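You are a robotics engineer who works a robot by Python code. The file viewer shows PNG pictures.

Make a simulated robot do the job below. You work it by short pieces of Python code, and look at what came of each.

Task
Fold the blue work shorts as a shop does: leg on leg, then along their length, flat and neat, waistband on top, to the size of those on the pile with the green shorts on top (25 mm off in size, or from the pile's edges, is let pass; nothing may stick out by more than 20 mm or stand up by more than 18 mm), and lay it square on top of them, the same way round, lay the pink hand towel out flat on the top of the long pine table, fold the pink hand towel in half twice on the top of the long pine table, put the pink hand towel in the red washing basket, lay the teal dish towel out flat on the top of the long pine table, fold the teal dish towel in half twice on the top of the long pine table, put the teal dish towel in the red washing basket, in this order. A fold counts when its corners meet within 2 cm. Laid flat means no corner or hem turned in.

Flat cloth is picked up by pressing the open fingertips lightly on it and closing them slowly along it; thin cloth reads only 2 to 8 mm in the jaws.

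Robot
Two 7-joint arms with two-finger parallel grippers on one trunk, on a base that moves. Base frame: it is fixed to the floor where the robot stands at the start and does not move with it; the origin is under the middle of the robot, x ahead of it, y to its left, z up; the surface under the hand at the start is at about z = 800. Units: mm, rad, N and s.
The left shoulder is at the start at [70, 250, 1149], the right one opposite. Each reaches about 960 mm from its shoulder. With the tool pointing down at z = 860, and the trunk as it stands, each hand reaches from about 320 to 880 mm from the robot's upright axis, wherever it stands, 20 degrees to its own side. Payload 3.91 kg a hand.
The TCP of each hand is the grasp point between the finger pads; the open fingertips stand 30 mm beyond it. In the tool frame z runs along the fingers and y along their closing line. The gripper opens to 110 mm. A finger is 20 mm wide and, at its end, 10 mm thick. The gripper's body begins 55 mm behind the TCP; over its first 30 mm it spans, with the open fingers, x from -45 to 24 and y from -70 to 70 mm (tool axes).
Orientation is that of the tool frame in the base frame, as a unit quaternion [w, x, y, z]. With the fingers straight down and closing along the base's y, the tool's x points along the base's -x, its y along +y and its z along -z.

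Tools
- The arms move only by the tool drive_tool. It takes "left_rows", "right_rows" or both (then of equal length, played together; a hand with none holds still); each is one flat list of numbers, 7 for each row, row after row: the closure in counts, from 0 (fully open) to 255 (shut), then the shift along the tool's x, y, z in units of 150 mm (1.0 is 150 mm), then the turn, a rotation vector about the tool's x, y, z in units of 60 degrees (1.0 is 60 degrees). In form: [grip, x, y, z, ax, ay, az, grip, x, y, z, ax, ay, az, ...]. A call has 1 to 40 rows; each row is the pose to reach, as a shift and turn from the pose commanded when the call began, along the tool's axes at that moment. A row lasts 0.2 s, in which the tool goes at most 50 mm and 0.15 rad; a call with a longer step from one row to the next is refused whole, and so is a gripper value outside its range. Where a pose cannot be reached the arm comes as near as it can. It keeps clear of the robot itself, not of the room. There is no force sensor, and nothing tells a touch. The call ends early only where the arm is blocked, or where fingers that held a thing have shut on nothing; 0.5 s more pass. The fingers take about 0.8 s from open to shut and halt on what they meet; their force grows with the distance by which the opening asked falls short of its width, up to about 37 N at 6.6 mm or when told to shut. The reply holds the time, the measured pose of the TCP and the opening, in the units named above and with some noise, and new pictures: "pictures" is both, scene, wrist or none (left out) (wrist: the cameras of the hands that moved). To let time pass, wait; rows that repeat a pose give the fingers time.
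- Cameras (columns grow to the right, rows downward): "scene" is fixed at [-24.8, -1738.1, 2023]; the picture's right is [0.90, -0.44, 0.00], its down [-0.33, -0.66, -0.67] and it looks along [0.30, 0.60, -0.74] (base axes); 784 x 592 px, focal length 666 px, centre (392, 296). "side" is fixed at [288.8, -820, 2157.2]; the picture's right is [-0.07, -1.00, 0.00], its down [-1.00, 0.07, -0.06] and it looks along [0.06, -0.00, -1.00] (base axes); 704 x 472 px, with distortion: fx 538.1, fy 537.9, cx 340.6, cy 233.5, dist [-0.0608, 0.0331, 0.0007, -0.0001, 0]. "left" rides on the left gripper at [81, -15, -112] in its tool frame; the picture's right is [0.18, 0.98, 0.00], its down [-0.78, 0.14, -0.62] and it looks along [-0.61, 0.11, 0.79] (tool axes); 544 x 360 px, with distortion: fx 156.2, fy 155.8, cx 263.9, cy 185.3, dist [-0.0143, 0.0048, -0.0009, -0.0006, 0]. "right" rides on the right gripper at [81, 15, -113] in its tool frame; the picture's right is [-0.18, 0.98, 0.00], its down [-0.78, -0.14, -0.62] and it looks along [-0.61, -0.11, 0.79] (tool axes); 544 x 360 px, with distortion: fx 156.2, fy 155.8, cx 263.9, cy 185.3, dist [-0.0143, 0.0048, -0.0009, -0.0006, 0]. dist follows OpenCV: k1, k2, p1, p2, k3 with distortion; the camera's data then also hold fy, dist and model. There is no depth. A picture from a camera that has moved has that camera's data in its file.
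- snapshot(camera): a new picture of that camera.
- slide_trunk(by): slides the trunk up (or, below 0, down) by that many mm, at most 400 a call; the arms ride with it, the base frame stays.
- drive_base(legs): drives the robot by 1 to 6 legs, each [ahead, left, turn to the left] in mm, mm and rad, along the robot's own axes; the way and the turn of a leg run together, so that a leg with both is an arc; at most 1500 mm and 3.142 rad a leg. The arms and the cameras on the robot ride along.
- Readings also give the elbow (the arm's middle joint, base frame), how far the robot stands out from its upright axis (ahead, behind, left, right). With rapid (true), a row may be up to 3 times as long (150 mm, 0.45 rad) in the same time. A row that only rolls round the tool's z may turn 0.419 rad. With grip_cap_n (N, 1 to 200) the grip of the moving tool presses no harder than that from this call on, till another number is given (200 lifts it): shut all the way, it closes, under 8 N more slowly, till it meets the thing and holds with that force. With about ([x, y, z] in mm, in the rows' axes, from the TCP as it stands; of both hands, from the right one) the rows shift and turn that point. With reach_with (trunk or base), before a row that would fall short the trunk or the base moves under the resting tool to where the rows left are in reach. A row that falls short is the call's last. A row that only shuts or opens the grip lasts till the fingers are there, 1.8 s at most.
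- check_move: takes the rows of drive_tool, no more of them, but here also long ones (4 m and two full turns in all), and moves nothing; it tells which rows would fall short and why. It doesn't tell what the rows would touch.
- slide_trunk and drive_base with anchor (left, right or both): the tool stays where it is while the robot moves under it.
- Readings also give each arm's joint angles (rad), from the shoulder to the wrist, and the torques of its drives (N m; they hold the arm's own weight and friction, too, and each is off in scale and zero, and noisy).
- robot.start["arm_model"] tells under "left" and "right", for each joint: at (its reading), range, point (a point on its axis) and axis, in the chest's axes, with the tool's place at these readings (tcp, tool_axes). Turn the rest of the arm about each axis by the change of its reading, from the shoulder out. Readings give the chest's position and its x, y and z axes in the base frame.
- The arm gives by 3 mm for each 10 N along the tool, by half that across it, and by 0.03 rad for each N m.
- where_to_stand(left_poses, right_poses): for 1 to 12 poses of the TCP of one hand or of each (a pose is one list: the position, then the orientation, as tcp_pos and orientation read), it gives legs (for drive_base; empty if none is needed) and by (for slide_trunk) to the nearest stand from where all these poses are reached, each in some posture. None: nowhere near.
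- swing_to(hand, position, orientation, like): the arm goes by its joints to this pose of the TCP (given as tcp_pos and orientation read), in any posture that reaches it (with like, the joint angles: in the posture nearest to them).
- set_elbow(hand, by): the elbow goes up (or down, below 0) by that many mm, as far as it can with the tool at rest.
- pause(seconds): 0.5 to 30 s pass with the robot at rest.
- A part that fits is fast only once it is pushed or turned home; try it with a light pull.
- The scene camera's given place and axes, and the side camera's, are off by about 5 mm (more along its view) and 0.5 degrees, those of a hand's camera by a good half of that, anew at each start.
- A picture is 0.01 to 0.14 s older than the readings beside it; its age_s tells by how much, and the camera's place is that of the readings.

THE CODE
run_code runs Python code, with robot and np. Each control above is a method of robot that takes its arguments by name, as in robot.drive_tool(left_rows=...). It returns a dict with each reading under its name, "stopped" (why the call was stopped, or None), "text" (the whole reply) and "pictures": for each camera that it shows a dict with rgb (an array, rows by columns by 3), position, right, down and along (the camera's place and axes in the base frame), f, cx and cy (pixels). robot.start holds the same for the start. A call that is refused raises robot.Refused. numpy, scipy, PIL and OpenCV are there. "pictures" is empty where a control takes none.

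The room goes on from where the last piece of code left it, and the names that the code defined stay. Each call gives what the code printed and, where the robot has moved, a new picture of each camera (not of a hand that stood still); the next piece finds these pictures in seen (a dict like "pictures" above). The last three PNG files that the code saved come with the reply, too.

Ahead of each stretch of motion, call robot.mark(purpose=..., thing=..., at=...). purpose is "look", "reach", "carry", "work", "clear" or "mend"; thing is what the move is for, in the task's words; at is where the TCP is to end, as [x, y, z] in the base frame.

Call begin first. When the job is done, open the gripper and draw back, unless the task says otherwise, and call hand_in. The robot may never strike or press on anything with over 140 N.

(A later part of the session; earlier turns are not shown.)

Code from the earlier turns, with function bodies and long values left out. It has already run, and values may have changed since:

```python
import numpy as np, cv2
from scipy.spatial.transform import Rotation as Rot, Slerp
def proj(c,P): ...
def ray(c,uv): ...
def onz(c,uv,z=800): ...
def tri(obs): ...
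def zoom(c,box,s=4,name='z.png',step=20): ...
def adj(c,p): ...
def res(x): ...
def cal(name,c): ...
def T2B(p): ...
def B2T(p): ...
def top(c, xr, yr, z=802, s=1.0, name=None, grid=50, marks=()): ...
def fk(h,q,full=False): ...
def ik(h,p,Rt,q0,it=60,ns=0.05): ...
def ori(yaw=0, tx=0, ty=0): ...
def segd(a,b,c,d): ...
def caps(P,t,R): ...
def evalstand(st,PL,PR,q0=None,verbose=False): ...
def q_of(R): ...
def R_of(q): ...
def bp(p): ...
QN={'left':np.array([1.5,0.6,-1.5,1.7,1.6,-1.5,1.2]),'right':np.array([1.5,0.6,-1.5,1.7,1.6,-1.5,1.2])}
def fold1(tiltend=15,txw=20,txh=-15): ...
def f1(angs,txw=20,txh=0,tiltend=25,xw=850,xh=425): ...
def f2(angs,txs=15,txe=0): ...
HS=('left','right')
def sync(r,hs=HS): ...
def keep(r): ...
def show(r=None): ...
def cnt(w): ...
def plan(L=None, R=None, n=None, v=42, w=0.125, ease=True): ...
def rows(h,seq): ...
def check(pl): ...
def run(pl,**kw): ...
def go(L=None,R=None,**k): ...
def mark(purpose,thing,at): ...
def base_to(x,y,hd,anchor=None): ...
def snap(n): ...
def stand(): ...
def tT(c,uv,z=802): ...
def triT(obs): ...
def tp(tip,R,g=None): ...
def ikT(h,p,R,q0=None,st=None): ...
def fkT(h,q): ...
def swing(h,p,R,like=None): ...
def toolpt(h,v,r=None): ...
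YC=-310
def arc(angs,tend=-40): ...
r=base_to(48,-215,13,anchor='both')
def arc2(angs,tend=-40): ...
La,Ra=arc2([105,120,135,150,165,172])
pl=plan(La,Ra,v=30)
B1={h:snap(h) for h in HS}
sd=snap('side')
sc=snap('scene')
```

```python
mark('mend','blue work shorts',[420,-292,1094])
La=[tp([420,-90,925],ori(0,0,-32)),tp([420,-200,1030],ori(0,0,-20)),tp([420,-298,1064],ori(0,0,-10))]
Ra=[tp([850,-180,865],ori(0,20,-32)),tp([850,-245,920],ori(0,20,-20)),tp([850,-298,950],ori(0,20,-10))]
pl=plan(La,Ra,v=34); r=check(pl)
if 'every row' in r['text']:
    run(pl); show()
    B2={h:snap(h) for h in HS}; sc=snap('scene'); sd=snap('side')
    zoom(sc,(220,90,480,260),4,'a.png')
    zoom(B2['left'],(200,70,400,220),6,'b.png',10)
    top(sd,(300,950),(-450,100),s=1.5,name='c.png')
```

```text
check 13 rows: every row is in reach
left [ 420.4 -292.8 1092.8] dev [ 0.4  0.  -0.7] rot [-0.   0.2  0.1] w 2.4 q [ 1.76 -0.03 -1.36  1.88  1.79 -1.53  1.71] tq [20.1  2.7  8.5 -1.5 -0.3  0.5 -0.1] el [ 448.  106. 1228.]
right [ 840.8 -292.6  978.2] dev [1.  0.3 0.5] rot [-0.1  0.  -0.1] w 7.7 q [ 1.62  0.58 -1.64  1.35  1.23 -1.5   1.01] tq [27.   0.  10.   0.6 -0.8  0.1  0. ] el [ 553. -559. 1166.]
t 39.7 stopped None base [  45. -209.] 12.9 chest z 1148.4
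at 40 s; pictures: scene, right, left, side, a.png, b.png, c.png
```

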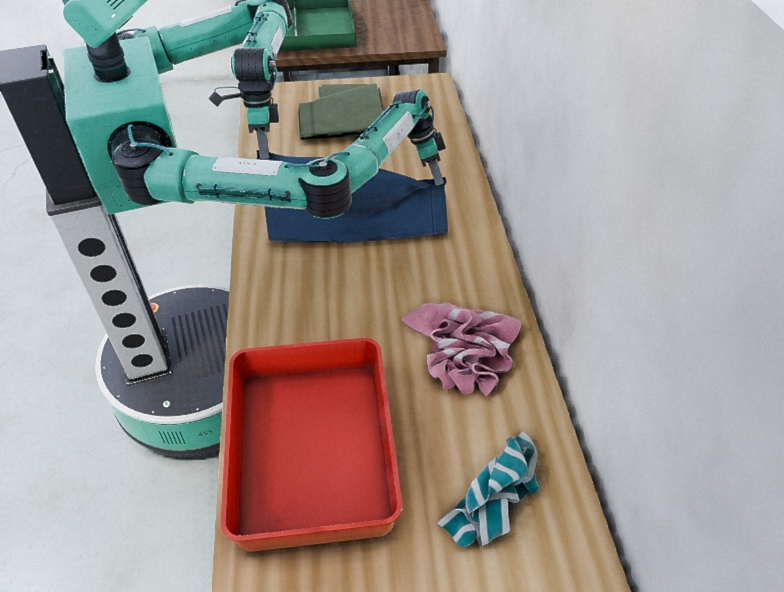

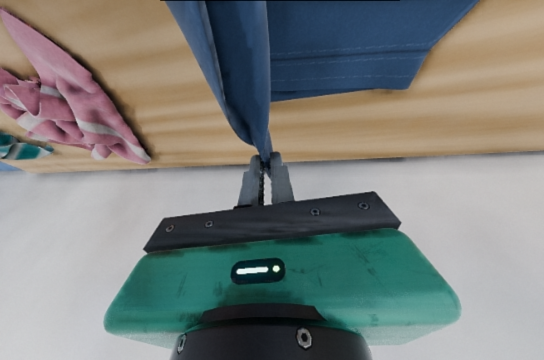

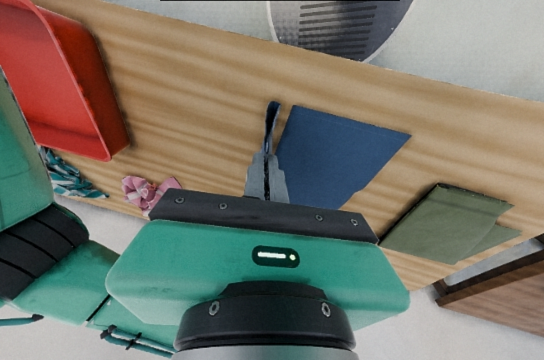

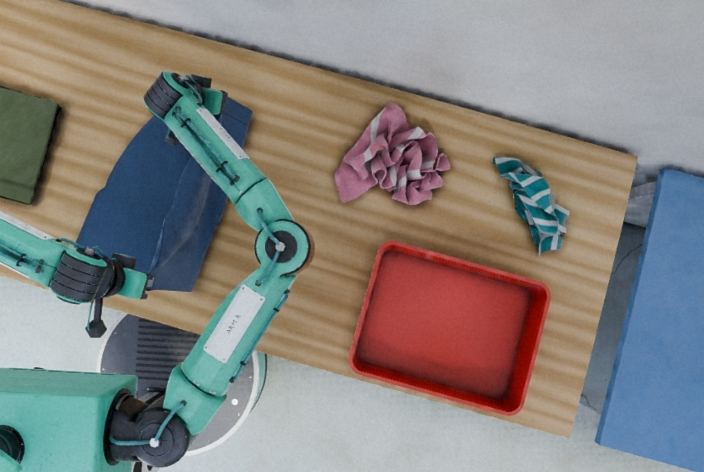

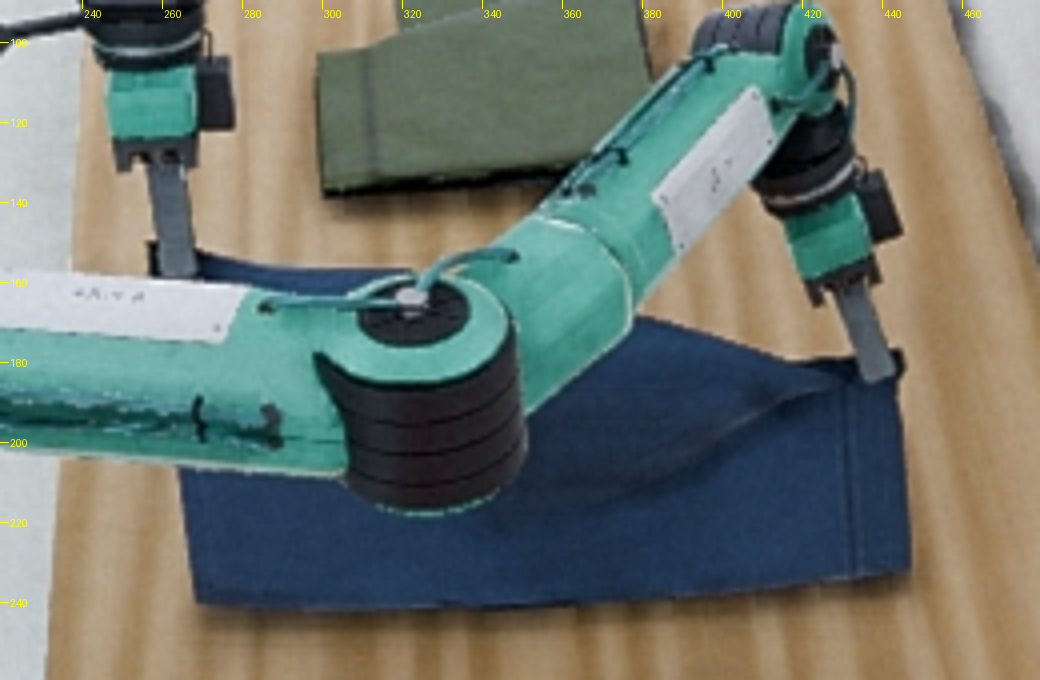

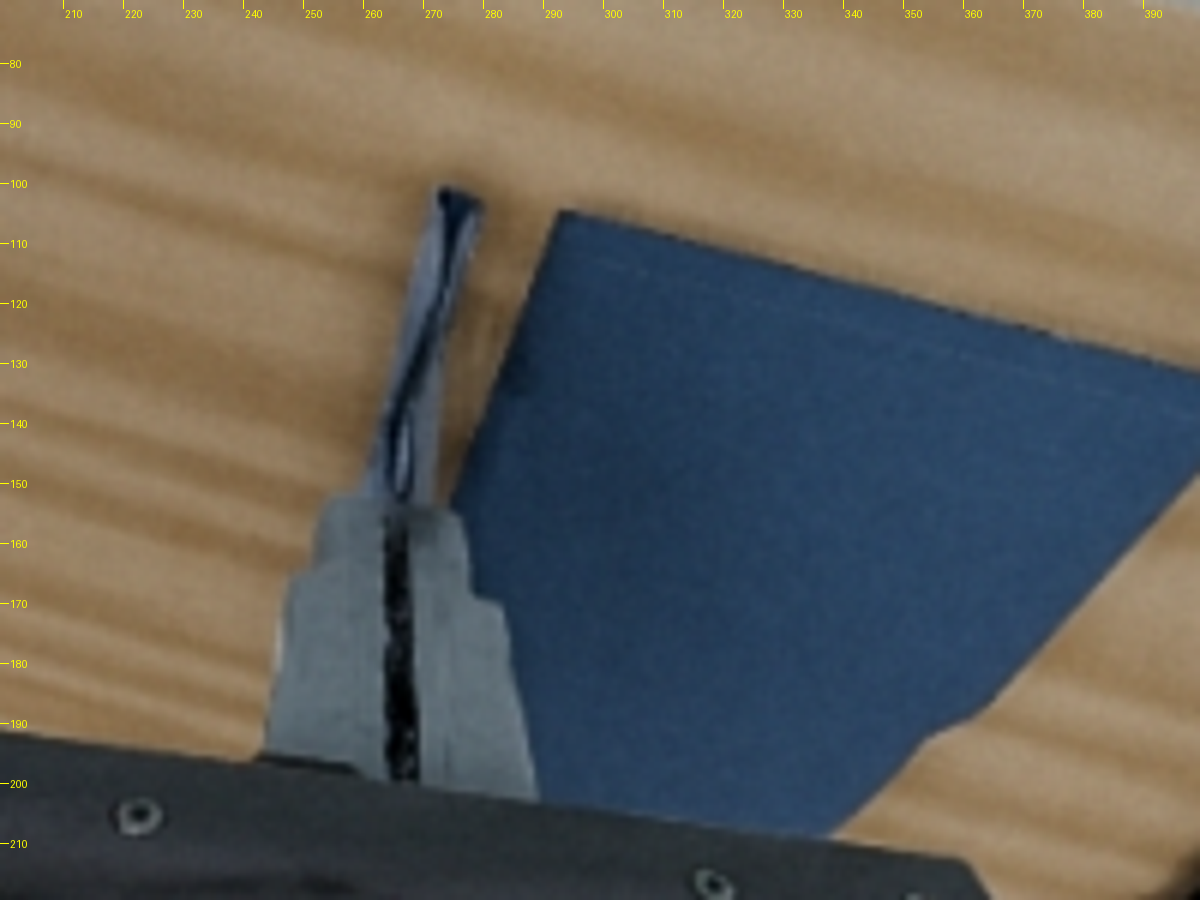

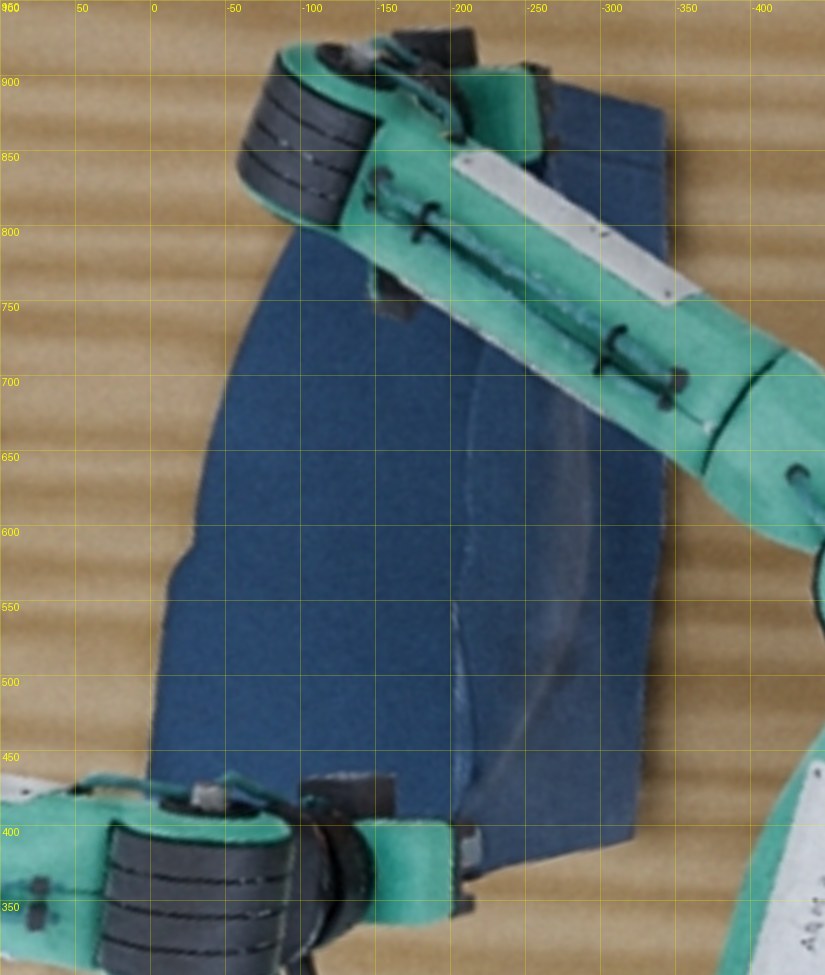

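```python
mark('work','blue work shorts',[420,-3,848])
La=[tp([420,-228,1003],ori(0,0,-22)),tp([420,-125,912],ori(0,0,-36)),tp([419,-26,828],ori(0,0,-47))]
Ra=[tp([850,-255,910],ori(0,20,-20)),tp([850,-200,862],ori(0,20,-32)),tp([850,-153,826],ori(0,20,-42))]
pl=plan(La,Ra,v=26); r=check(pl)
if 'every row' in r['text']:
    run(pl); show()
    B3={h:snap(h) for h in HS}; sc=snap('scene'); sd=snap('side')
    zoom(B3['left'],(150,60,400,220),4,'a.png',10)
    top(sc,(330,930),(-400,100),z=808,s=1.6,name='b.png')
    top(sd,(330,930),(-400,100),z=812,s=1.6,name='c.png')
```

```text
check 17 rows: every row is in reach
left [418.4  -2.3 848.5] dev [-0.6  1.8  0. ] rot [ 0.1 -0.1 -0. ] w 2.4 q [ 1.    1.01 -1.4   2.15  1.76 -0.87  0.64] tq [14.1  6.4  6.5  5.   0.2  0.6 -0. ] el [ 174.  412. 1028.]
right [ 841.8 -131.3  846.4] dev [ 1.2  2.  -0.2] rot [-0.   0.   0.2] w 7.3 q [ 1.39 -0.2  -1.88  0.4   1.02 -1.64  0.9 ] tq [29.8 -0.2  3.4 -1.3 -1.2 -0.2  0. ] el [ 521. -259. 1075.]
t 44.7 stopped None base [  45. -209.] 12.9 chest z 1149.4
at 45 s; pictures: scene, right, left, side, a.png, b.png, c.png
```

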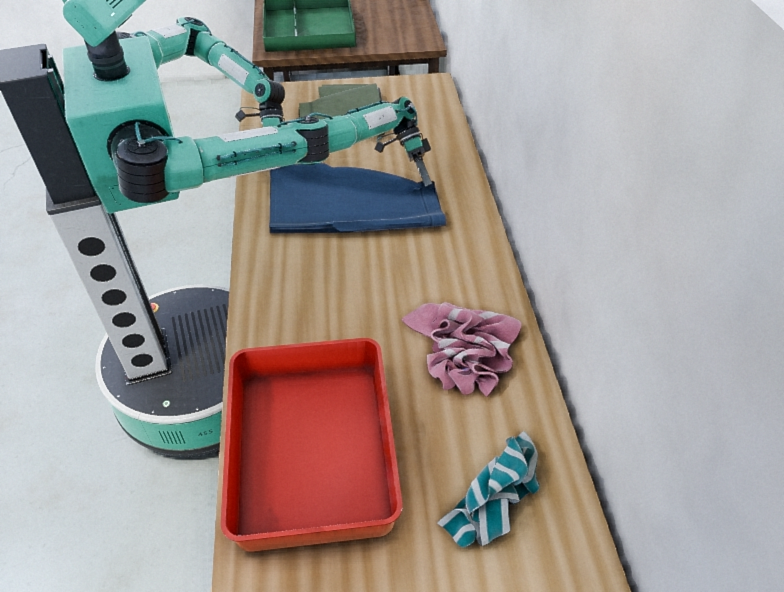

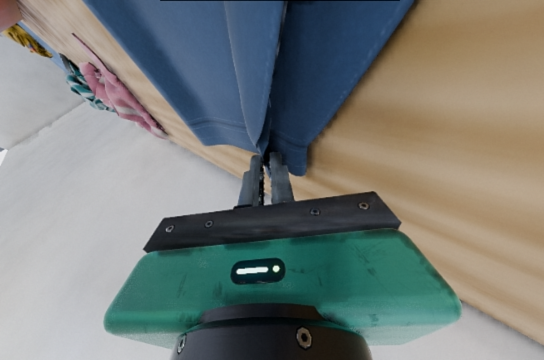

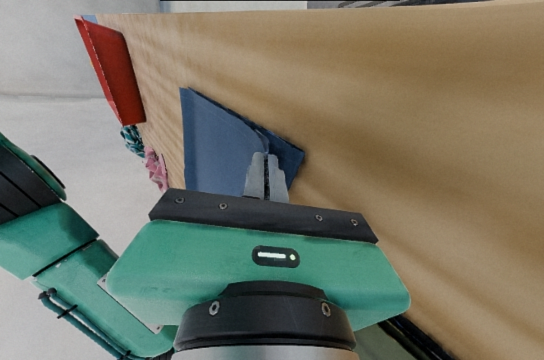

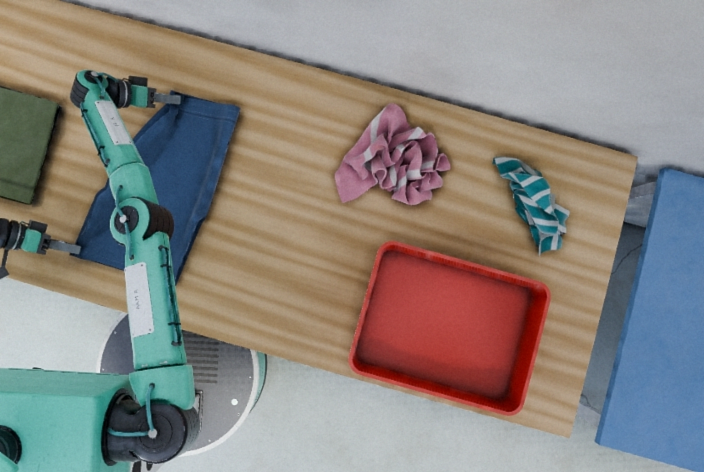

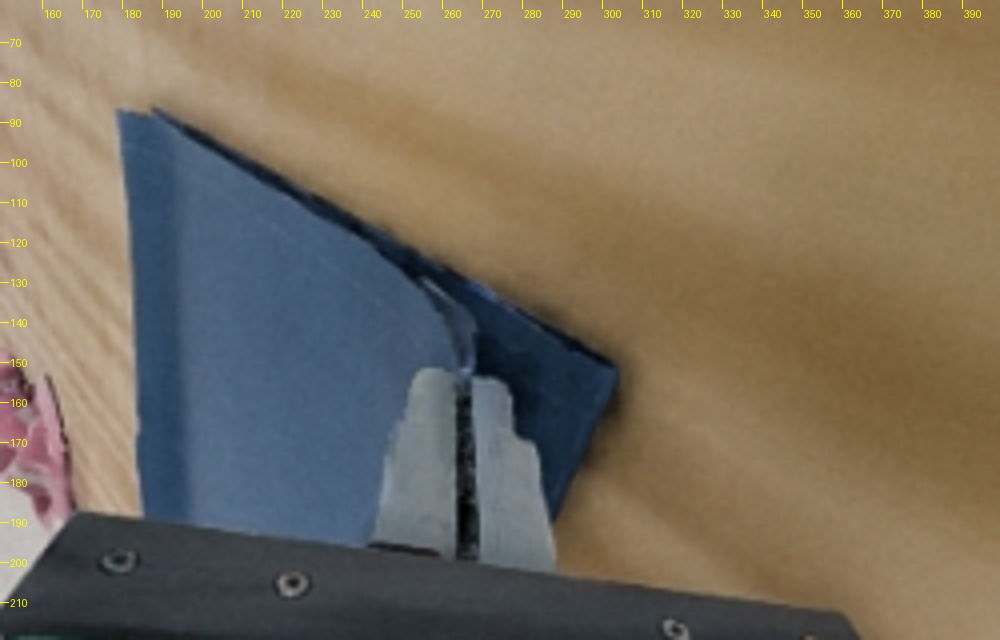

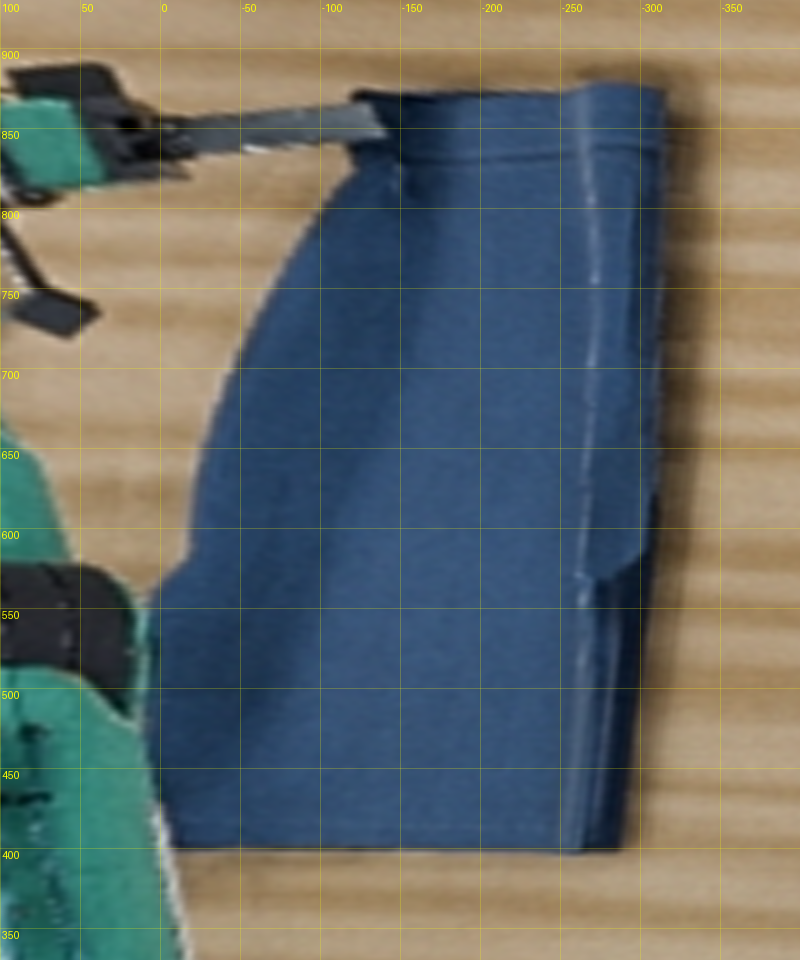

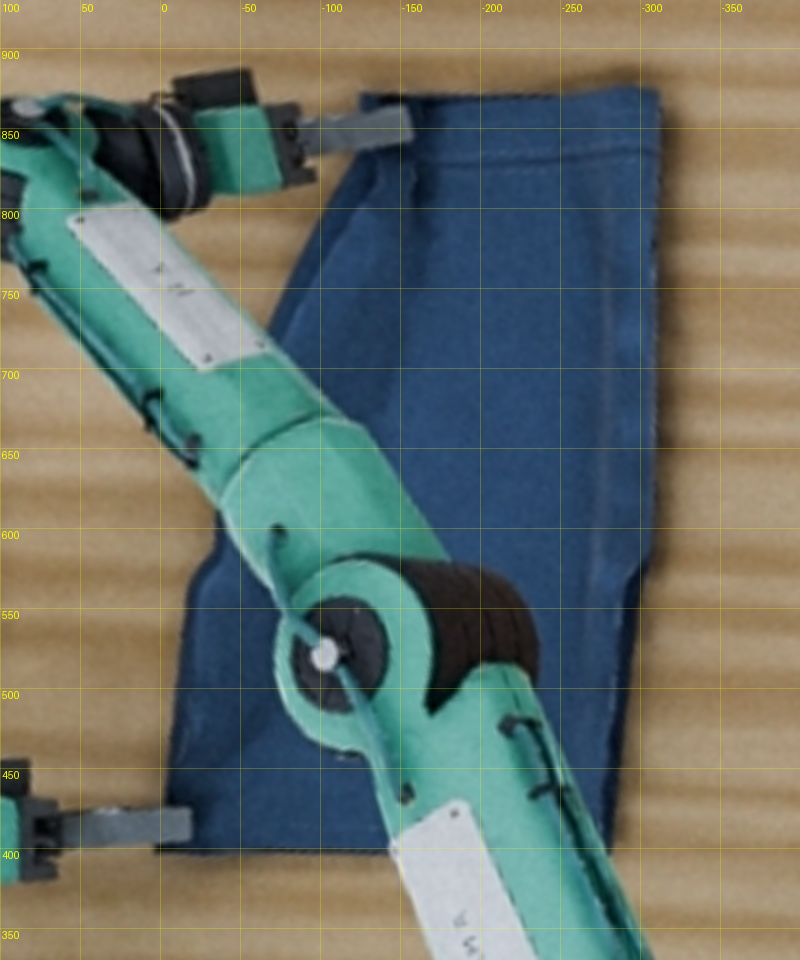

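```python
mark('clear','blue work shorts',[420,60,915])
RLe=ori(0,0,-47);RRe=ori(0,20,-42)
La=[tp([419,-21,822],RLe,0),tp([419,-17,826],RLe,22),tp([419,12,838],RLe,30),tp([430,40,895],ori(0,0,-32),50)]
Ra=[tp([850,-149,822],RRe,0),tp([850,-146,828],RRe,30),tp([850,-122,846],ori(0,22,-36),40),tp([840,-135,905],ori(0,20,-20),56)]
pl=plan(La,Ra,n=[1,3,3,4]); r=check(pl)
if 'every row' in r['text']:
    run(pl); show()
    B4={h:snap(h) for h in HS}; sc=snap('scene'); sd=snap('side')
    zoom(B4['right'],(130,0,420,200),4,'a.png',10)
    top(sc,(330,930),(-400,100),z=808,s=1.6,name='b.png')
    top(sd,(330,930),(-400,100),z=812,s=1.6,name='c.png')
```

```text
check 11 rows: every row is in reach
left [429.1  57.8 919.9] dev [-0.9  1.9 -0.5] rot [-0.1  0.2  0.2] w 50.0 q [ 1.22  1.08 -1.36  2.2   1.76 -1.16  0.8 ] tq [14.   5.3  7.6  2.4  0.   0.7 -0.1] el [ 172.  427. 1083.]
right [ 829.7 -123.1  931.6] dev [-0.3  1.9  0.2] rot [-0.2 -0.1  0.4] w 55.6 q [ 1.56  0.11 -1.7   0.95  1.16 -1.6   1.08] tq [29.4  1.6  8.   0.3 -0.7 -0.1  0. ] el [ 566. -373. 1143.]
t 47.3 stopped None base [  45. -209.] 12.9 chest z 1149.4
at 47 s; pictures: scene, right, left, side, a.png, b.png, c.png
```

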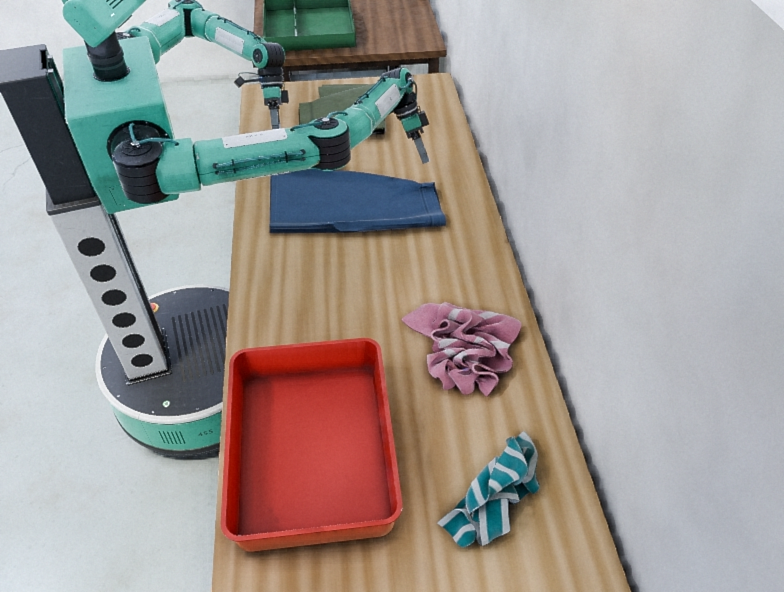

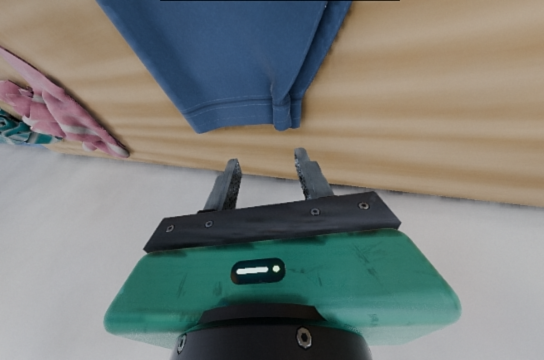

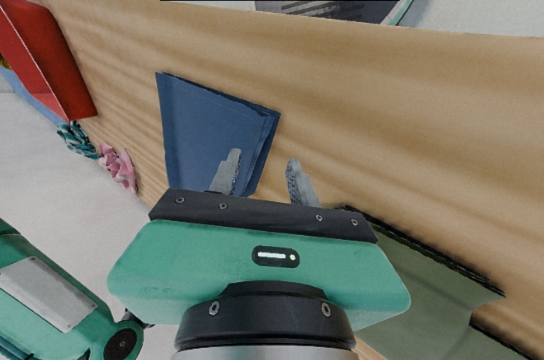

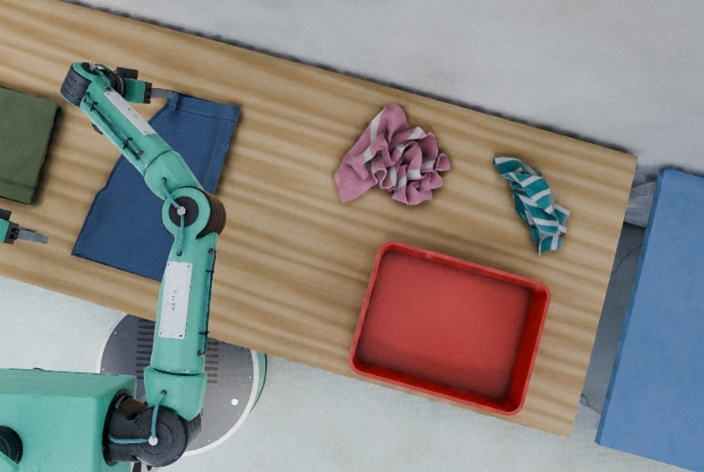

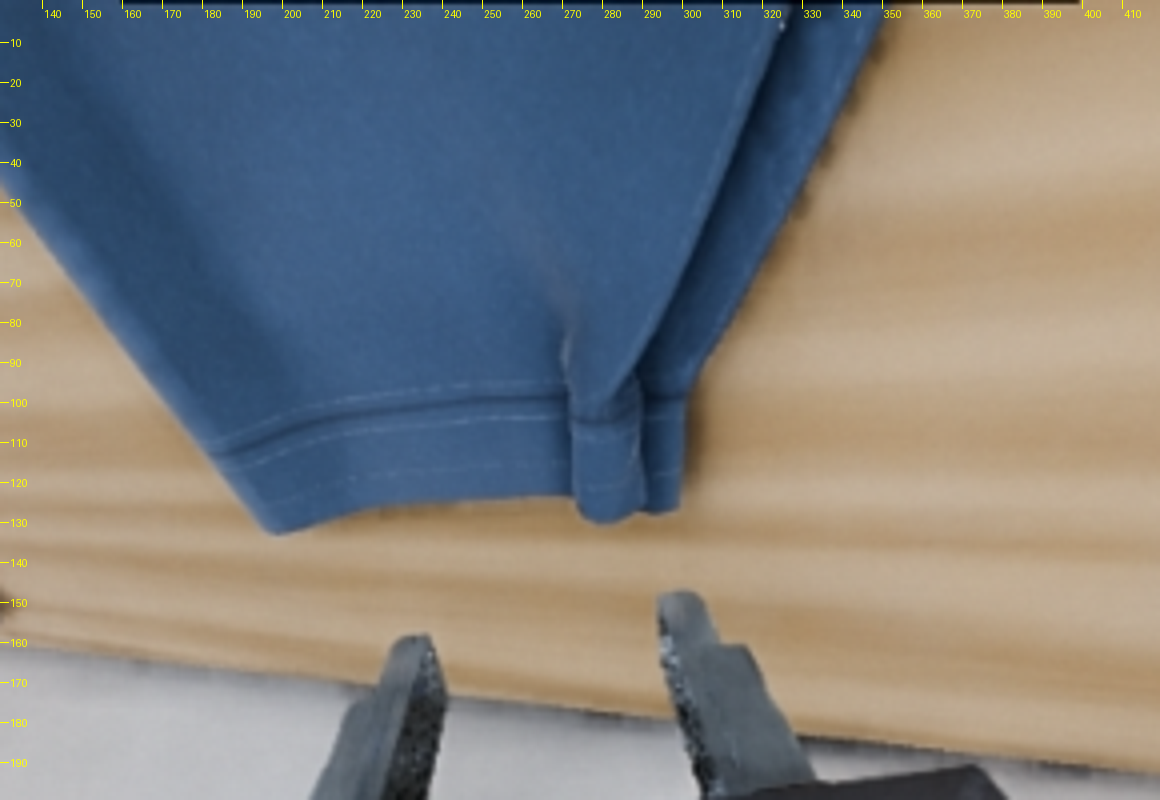

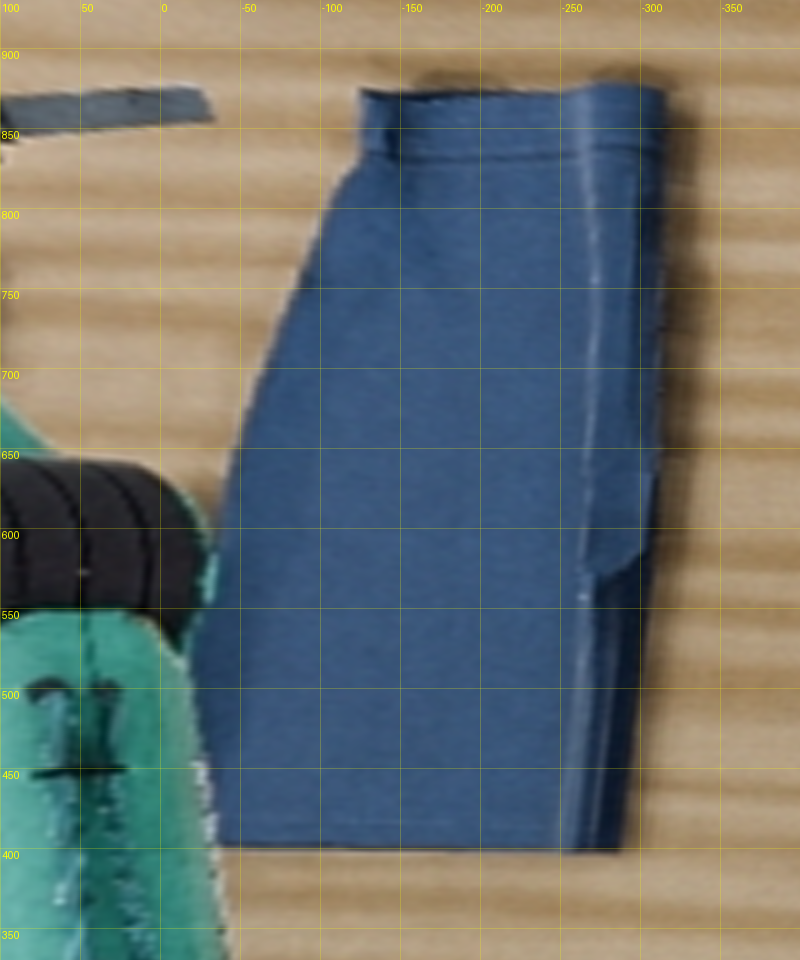

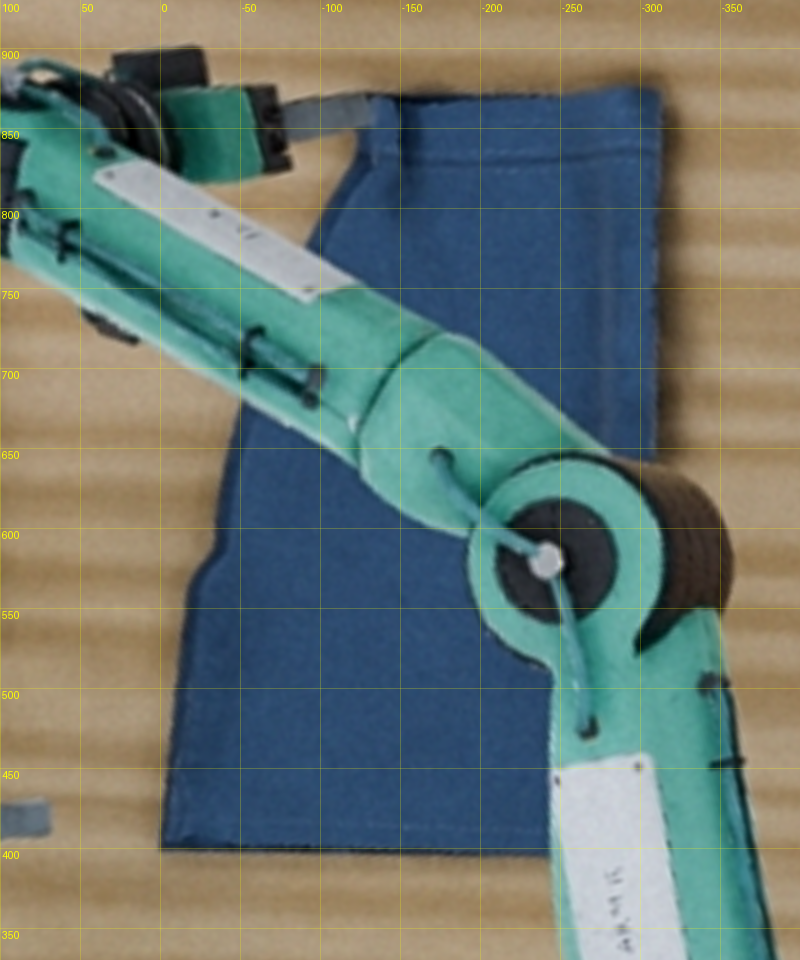

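```python
R0=ori(0,18,0)
GL=ori(-90,-3,-12);GR=ori(90,-3,12)
Ra=[tp([853,-195,845],ori(0,18,-4),56),tp([853,-203,811],R0),tp([853,-135,810],R0),tp([850,-135,850],ori(10,15,0)),tp([845,-240,880],ori(55,5,8)),tp([849,-283,850],GR)]
La=[tp([470,50,915],ori(-10,0,-27),56),tp([520,50,925],ori(-20,0,-22)),tp([600,50,930],ori(-35,0,-18)),tp([680,40,925],ori(-50,0,-15)),tp([800,-40,895],ori(-75,-2,-13)),tp([849,-140,850],GL)]
pl=plan(La,Ra,n=[4,2,5,2.5,6,6]); r=check(pl)
def f2b(angs,txe=20):
    L=[];R=[]
    for s in angs:
        x=601+225*(1-2*s); z=812+205*(1-abs(1-2*s)); tx=-3+(txe+3)*max(0,2*s-1)
        L.append(tp([x,-140,z],ori(-90,tx,-12)));R.append(tp([x,-283,z],ori(90,tx,12)))
    return L,R
L2,R2=f2b([-0.05,.25,.5,.75,1])
for st in [stand(),(45,-209,13,1230),(45,-209,0,1149),(45,-209,0,1230),(0,-209,0,1149),(-30,-209,0,1149)]: print(np.round(st),evalstand(st,L2,R2,QN,verbose=True))
```

```text
check 26 rows: left hand would fall short: row 22, 23, 24, 25, 26 (row 22: the arm is stretched; short by 6.0 mm and 0.017 rad; no clear posture reaches the last pose from here; it does with the base 141.0 mm ahead and -141.0 to the left; with reach_with the robot looks for a place from which the rows are in reach)
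 l e64 [ 1.34 -0.23 -1.44  0.35  1.54 -1.39 -1.24] el[ 444.   27. 1065.] r e0 [ 1.28  0.47 -1.37  0.85  1.54 -1.39 -1.01] el[ 545. -518. 1053.] 115
 l e0 [ 1.48  0.06 -1.47  1.05  1.64 -1.5  -0.82] el[ 442.  144. 1117.] r e0 [ 1.44  0.79 -1.44  1.58  1.64 -1.46 -0.56] el[ 513. -632. 1117.] 95
 l e0 [ 1.68  0.25 -1.51  1.53  1.83 -1.51 -0.51] el[ 415.  217. 1195.] r e0 [ 1.68  0.91 -1.49  1.95  1.81 -1.51 -0.29] el[ 486. -673. 1182.] 95
 l e0 [ 1.58  0.4  -1.65  2.07  1.42 -1.28 -0.1 ] el[ 390.  269. 1153.] r e0 [ 1.5   0.99 -1.58  2.42  1.33 -1.36  0.1 ] el[ 467. -699. 1135.] 94
 l e0 [ 1.25  0.41 -1.8   2.4   0.73 -1.43  0.26] el[ 367.  269. 1029.] r e77 [ 0.96  0.88 -1.68  2.49  0.48 -1.62  0.42] el[ 446. -675.  994.] 108
[  45. -209.   13. 1149.] (115, 94, np.float64(0.02), 92)
 l e78 [ 1.25 -0.36 -1.46  0.07  1.55 -1.28 -1.41] el[ 430.  -25. 1118.] r e0 [ 1.17  0.39 -1.29  0.69  1.46 -1.31 -1.11] el[ 536. -488. 1089.] 119
 l e171 [ 1.62 -0.38 -1.41  0.05  1.54 -1.56 -2.69] el[ 445.  -30. 1251.] r e0 [ 1.27  0.77 -1.38  1.55  1.52 -1.39 -0.6 ] el[ 506. -627. 1145.] 119
 l e225 [ 1.62 -0.38 -1.56  0.05  1.37 -1.68 -2.98] el[ 445.  -30. 1249.] r e0 [ 1.48  0.92 -1.46  1.97  1.65 -1.44 -0.3 ] el[ 485. -676. 1211.] 161
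 l e865 [ 2.72 -0.38 -1.71  0.05  1.23 -1.81 -2.98] el[ 237.  -77. 1562.] r e0 [ 1.22  0.98 -1.54  2.37  1.08 -1.33  0.08] el[ 457. -698. 1150.] 330
 l e967 [ 2.95 -0.38 -1.28  0.05  1.66 -1.99 -2.98] el[ 152.  -96. 1589.] r e8 [ 0.57  0.88 -1.51  2.49  0.23 -1.51  0.23] el[ 375. -691. 1005.] 331
[  45 -209   13 1230] (1358, 119, np.float64(0.02), 55)
 l e3 [ 1.35 -0.1  -1.23  0.17  1.39 -1.41 -1.34] el[ 500.  -16. 1071.] r e2 [ 1.36 -0.11 -1.22  0.12  1.39 -1.41 -1.38] el[ 499. -393. 1074.] 95
 l e0 [ 1.48  0.42 -1.48  1.34  1.65 -1.47 -0.66] el[ 484.  187. 1117.] r e0 [ 1.47  0.43 -1.47  1.35  1.65 -1.48 -0.67] el[ 481. -607. 1118.] 95
 l e0 [ 1.69  0.56 -1.52  1.74  1.82 -1.5  -0.38] el[ 458.  240. 1192.] r e0 [ 1.69  0.58 -1.51  1.75  1.82 -1.5  -0.39] el[ 453. -661. 1192.] 95
 l e0 [ 1.57  0.67 -1.64  2.24  1.37 -1.31  0.03] el[ 438.  275. 1147.] r e0 [ 1.56  0.7  -1.63  2.25  1.37 -1.31  0.01] el[ 431. -698. 1146.] 94
 l e16 [ 1.17  0.61 -1.77  2.49  0.63 -1.54  0.38] el[ 422.  255. 1012.] r e21 [ 1.14  0.65 -1.75  2.49  0.62 -1.53  0.34] el[ 411. -682. 1009.] 95
[  45 -209    0 1149] (31, 94, np.float64(0.02), 92)
 l e28 [ 1.23 -0.01 -1.36  0.35  1.47 -1.3  -1.26] el[ 490.   20. 1103.] r e27 [ 1.23  0.   -1.35  0.35  1.47 -1.31 -1.27] el[ 490. -438. 1103.] 102
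 l e0 [ 1.33  0.4  -1.44  1.3   1.52 -1.42 -0.7 ] el[ 477.  181. 1142.] r e0 [ 1.32  0.42 -1.43  1.31  1.52 -1.42 -0.71] el[ 474. -601. 1143.] 95
 l e0 [ 1.53  0.57 -1.51  1.77  1.67 -1.44 -0.38] el[ 459.  242. 1217.] r e0 [ 1.52  0.59 -1.51  1.78  1.67 -1.44 -0.39] el[ 454. -663. 1217.] 95
 l e0 [ 1.33  0.67 -1.63  2.2   1.15 -1.31  0.  ] el[ 429.  274. 1152.] r e0 [ 1.32  0.69 -1.62  2.21  1.15 -1.3  -0.02] el[ 422. -697. 1152.] 94
 l e0 [ 0.78  0.66 -1.63  2.4   0.37 -1.5   0.14] el[341. 273. 996.] r e0 [ 0.75  0.69 -1.61  2.4   0.36 -1.49  0.12] el[ 331. -697.  998.] 94
[  45 -209    0 1230] (29, 94, np.float64(0.11), 81)
 l e51 [ 1.35 -0.   -1.4   0.35  1.55 -1.39 -1.25] el[ 458.   23. 1066.] r e49 [ 1.35  0.01 -1.4   0.35  1.55 -1.39 -1.26] el[ 458. -441. 1067.] 109
 l e0 [ 1.47  0.33 -1.45  1.12  1.63 -1.5  -0.79] el[ 450.  154. 1115.] r e0 [ 1.47  0.35 -1.45  1.13  1.64 -1.5  -0.8 ] el[ 448. -574. 1116.] 95
 l e0 [ 1.68  0.51 -1.52  1.59  1.81 -1.52 -0.48] el[ 423.  221. 1190.] r e0 [ 1.68  0.53 -1.51  1.59  1.81 -1.52 -0.49] el[ 419. -642. 1190.] 95
 l e0 [ 1.55  0.65 -1.62  2.11  1.4  -1.31 -0.09] el[ 396.  271. 1142.] r e0 [ 1.54  0.68 -1.61  2.12  1.4  -1.31 -0.11] el[ 390. -693. 1142.] 94
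 l e0 [ 1.2   0.65 -1.72  2.44  0.71 -1.45  0.27] el[ 375.  268. 1027.] r e0 [ 1.18  0.68 -1.7   2.45  0.7  -1.44  0.24] el[ 365. -693. 1024.] 94
[   0 -209    0 1149] (54, 94, np.float64(0.07), 122)
 l e72 [ 1.38 -0.13 -1.41  0.07  1.59 -1.38 -1.41] el[ 424.  -29. 1077.] r e68 [ 1.38 -0.11 -1.4   0.09  1.59 -1.37 -1.41] el[ 425. -392. 1078.] 114
 l e203 [ 1.75 -0.38 -1.42  0.05  1.52 -1.65 -2.68] el[ 394. -124. 1217.] r e213 [ 1.75 -0.38 -1.42  0.05  1.51 -1.65 -2.73] el[ 393. -289. 1220.] -91
 l e163 [ 1.73 -0.38 -1.55  0.05  1.34 -1.8  -2.98] el[ 395. -124. 1210.] r e170 [ 1.74 -0.38 -1.55  0.05  1.33 -1.79 -2.98] el[ 395. -289. 1212.] -92
 l e844 [ 2.94 -0.38 -1.57  0.05  1.32 -1.91 -2.98] el[ 107. -124. 1506.] r e847 [ 2.94 -0.38 -1.58  0.05  1.3  -1.9  -2.98] el[ 108. -289. 1506.] -92
 l e897 [ 2.95 -0.38 -1.1   0.05  1.79 -1.99 -2.98] el[  97. -122. 1509.] r e899 [ 2.95 -0.38 -1.1   0.05  1.78 -1.99 -2.98] el[  97. -291. 1509.] -96
[ -30 -209    0 1149] (1355, -96, np.float64(0.02), 158)
at 47 s; pictures: scene, side
```

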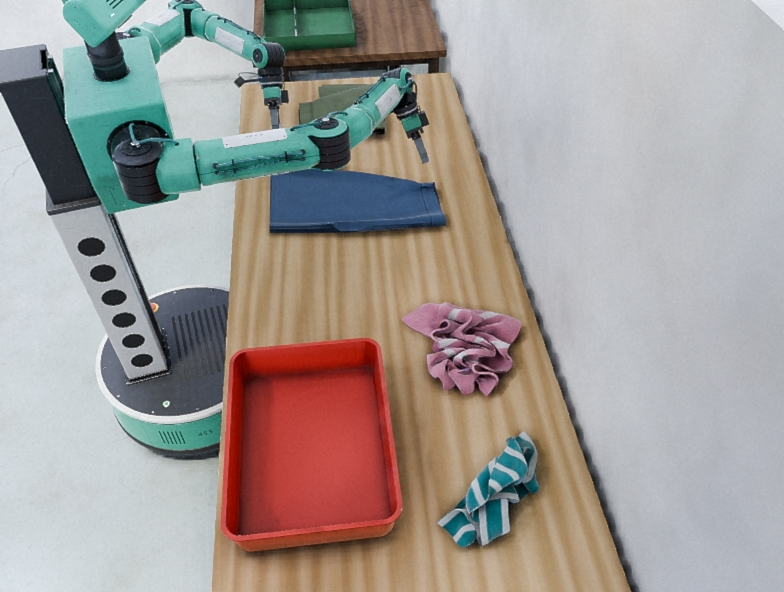

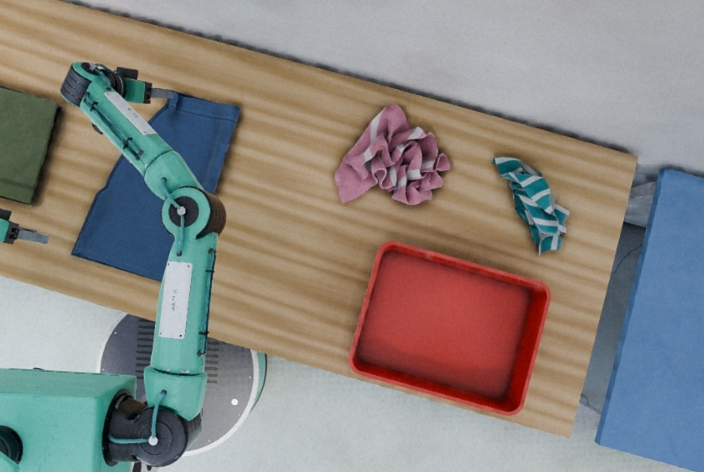

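```python
def pre(p,R,st):
    # pose now that becomes (p,R) once the base has gone to st with the arms riding along
    x,y,hd,_=stand(); Q=Rot.from_rotvec([0,0,np.radians(hd-st[2])]).as_matrix()
    return Q@(np.array(p,float)-[st[0],st[1],0])+[x,y,0],Q@R
ST2=(90,-211,0)
hl=pre(*tp([845,-140,885],GL)[:2],ST2); hr=pre(*tp([845,-283,885],GR)[:2],ST2)
print(hl[0],hr[0])
mark('mend','blue work shorts',[843,-135,838])
Ra=[tp([853,-192,850],ori(0,18,-4),56),tp([853,-203,811],R0),tp([853,-137,810],R0),tp([848,-130,850],ori(12,15,0)),hr]
La=[tp([470,55,915],ori(-8,0,-27),56),tp([500,70,925],ori(-14,0,-23)),tp([570,90,930],ori(-28,0,-18)),tp([630,100,925],ori(-38,0,-15)),hl]
pl=plan(La,Ra,n=[4,2.5,5,2.5,12]); r=check(pl)
if 'every row' in r['text']:
    run(pl); show()
    B5={h:snap(h) for h in HS}; sc=snap('scene'); sd=snap('side')
    top(sc,(330,930),(-400,100),z=808,s=1.6,name='b.png')
```

```text
[765.32385141  35.13852098 914.30361401] [ 800.09996695 -116.39110395  914.30361401]
check 26 rows: every row is in reach
left [765.1  36.7 914.5] dev [-0.2  1.6  0.2] rot [ 0.1 -0.2  0.1] w 57.0 q [ 1.44  0.27 -1.42  0.96  1.59 -1.49 -0.9 ] tq [29.7  0.7  6.7  1.9 -0.2  0.4 -0.1] el [ 419.  220. 1101.]
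right [ 801.3 -114.2  914.5] dev [1.2 2.2 0.2] rot [-0.   0.1 -0.1] w 55.6 q [ 1.45  0.25 -1.45  0.93  1.62 -1.48 -0.9 ] tq [29.4  0.7  8.2  1.9 -0.   0.1  0.1] el [ 569. -429. 1106.]
t 53.6 stopped None base [  45. -209.] 12.9 chest z 1148.8
at 54 s; pictures: scene, right, left, side, b.png
```

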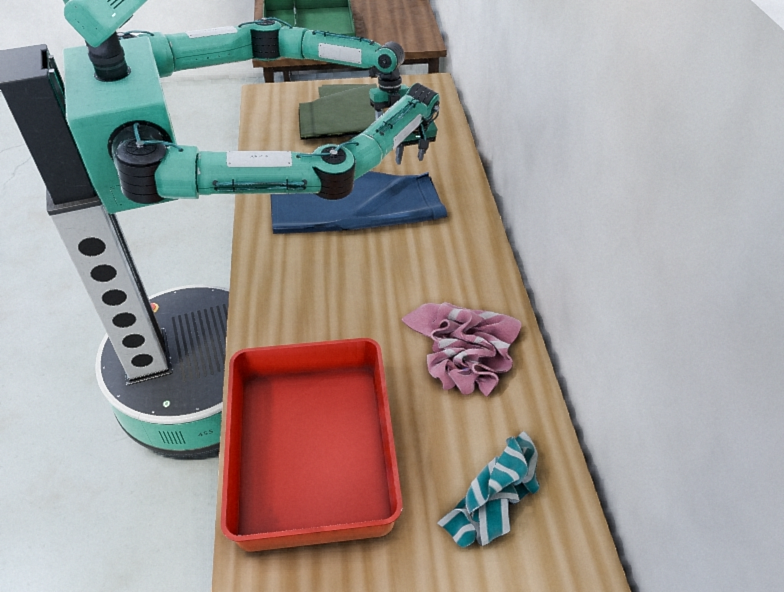

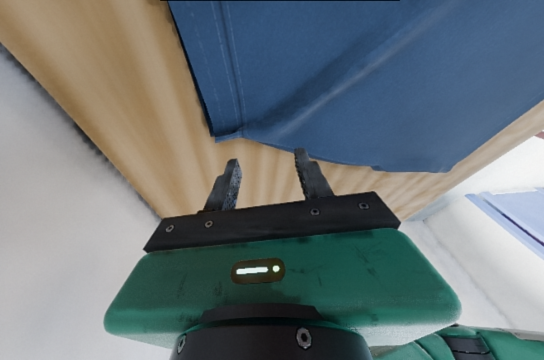

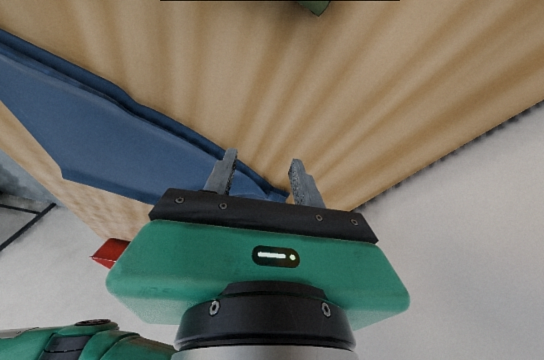

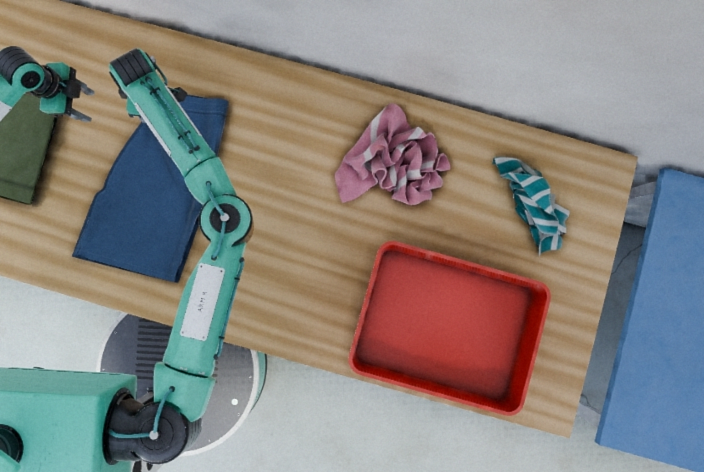

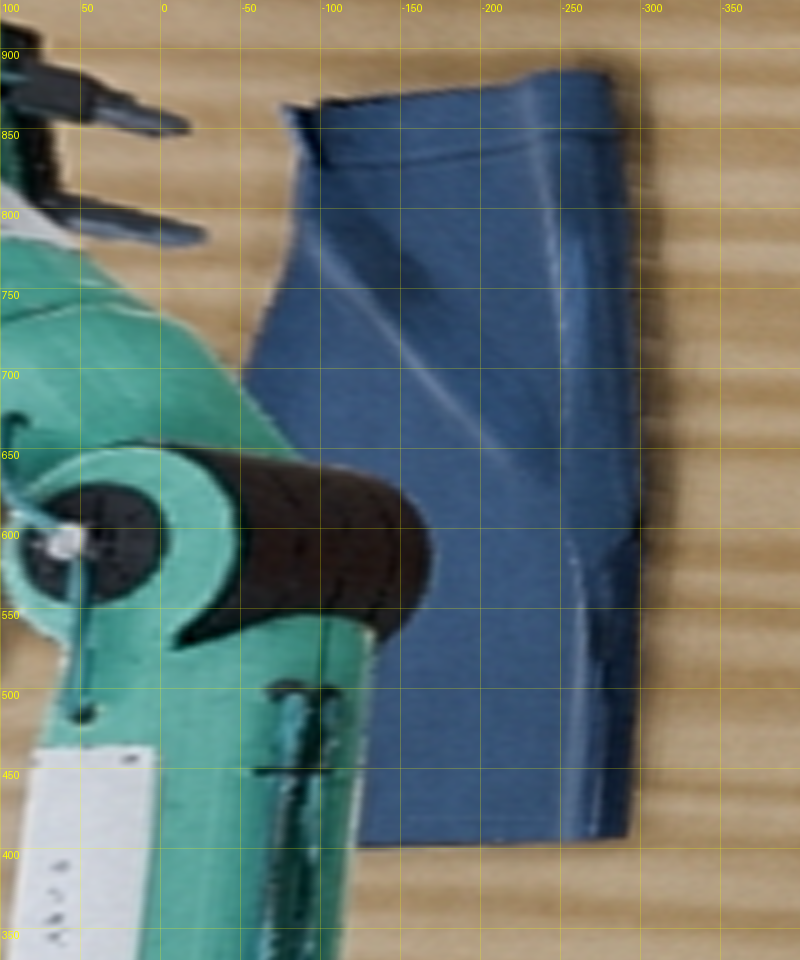

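```python
zoom(B5['right'],(150,40,400,200),5,'a.png',10)
zoom(B5['left'],(100,100,330,220),5,'b.png',10)
zoom(sc,(360,150,470,240),9,'c.png',10)
```

```text
at 54 s; pictures: a.png, b.png, c.png
```

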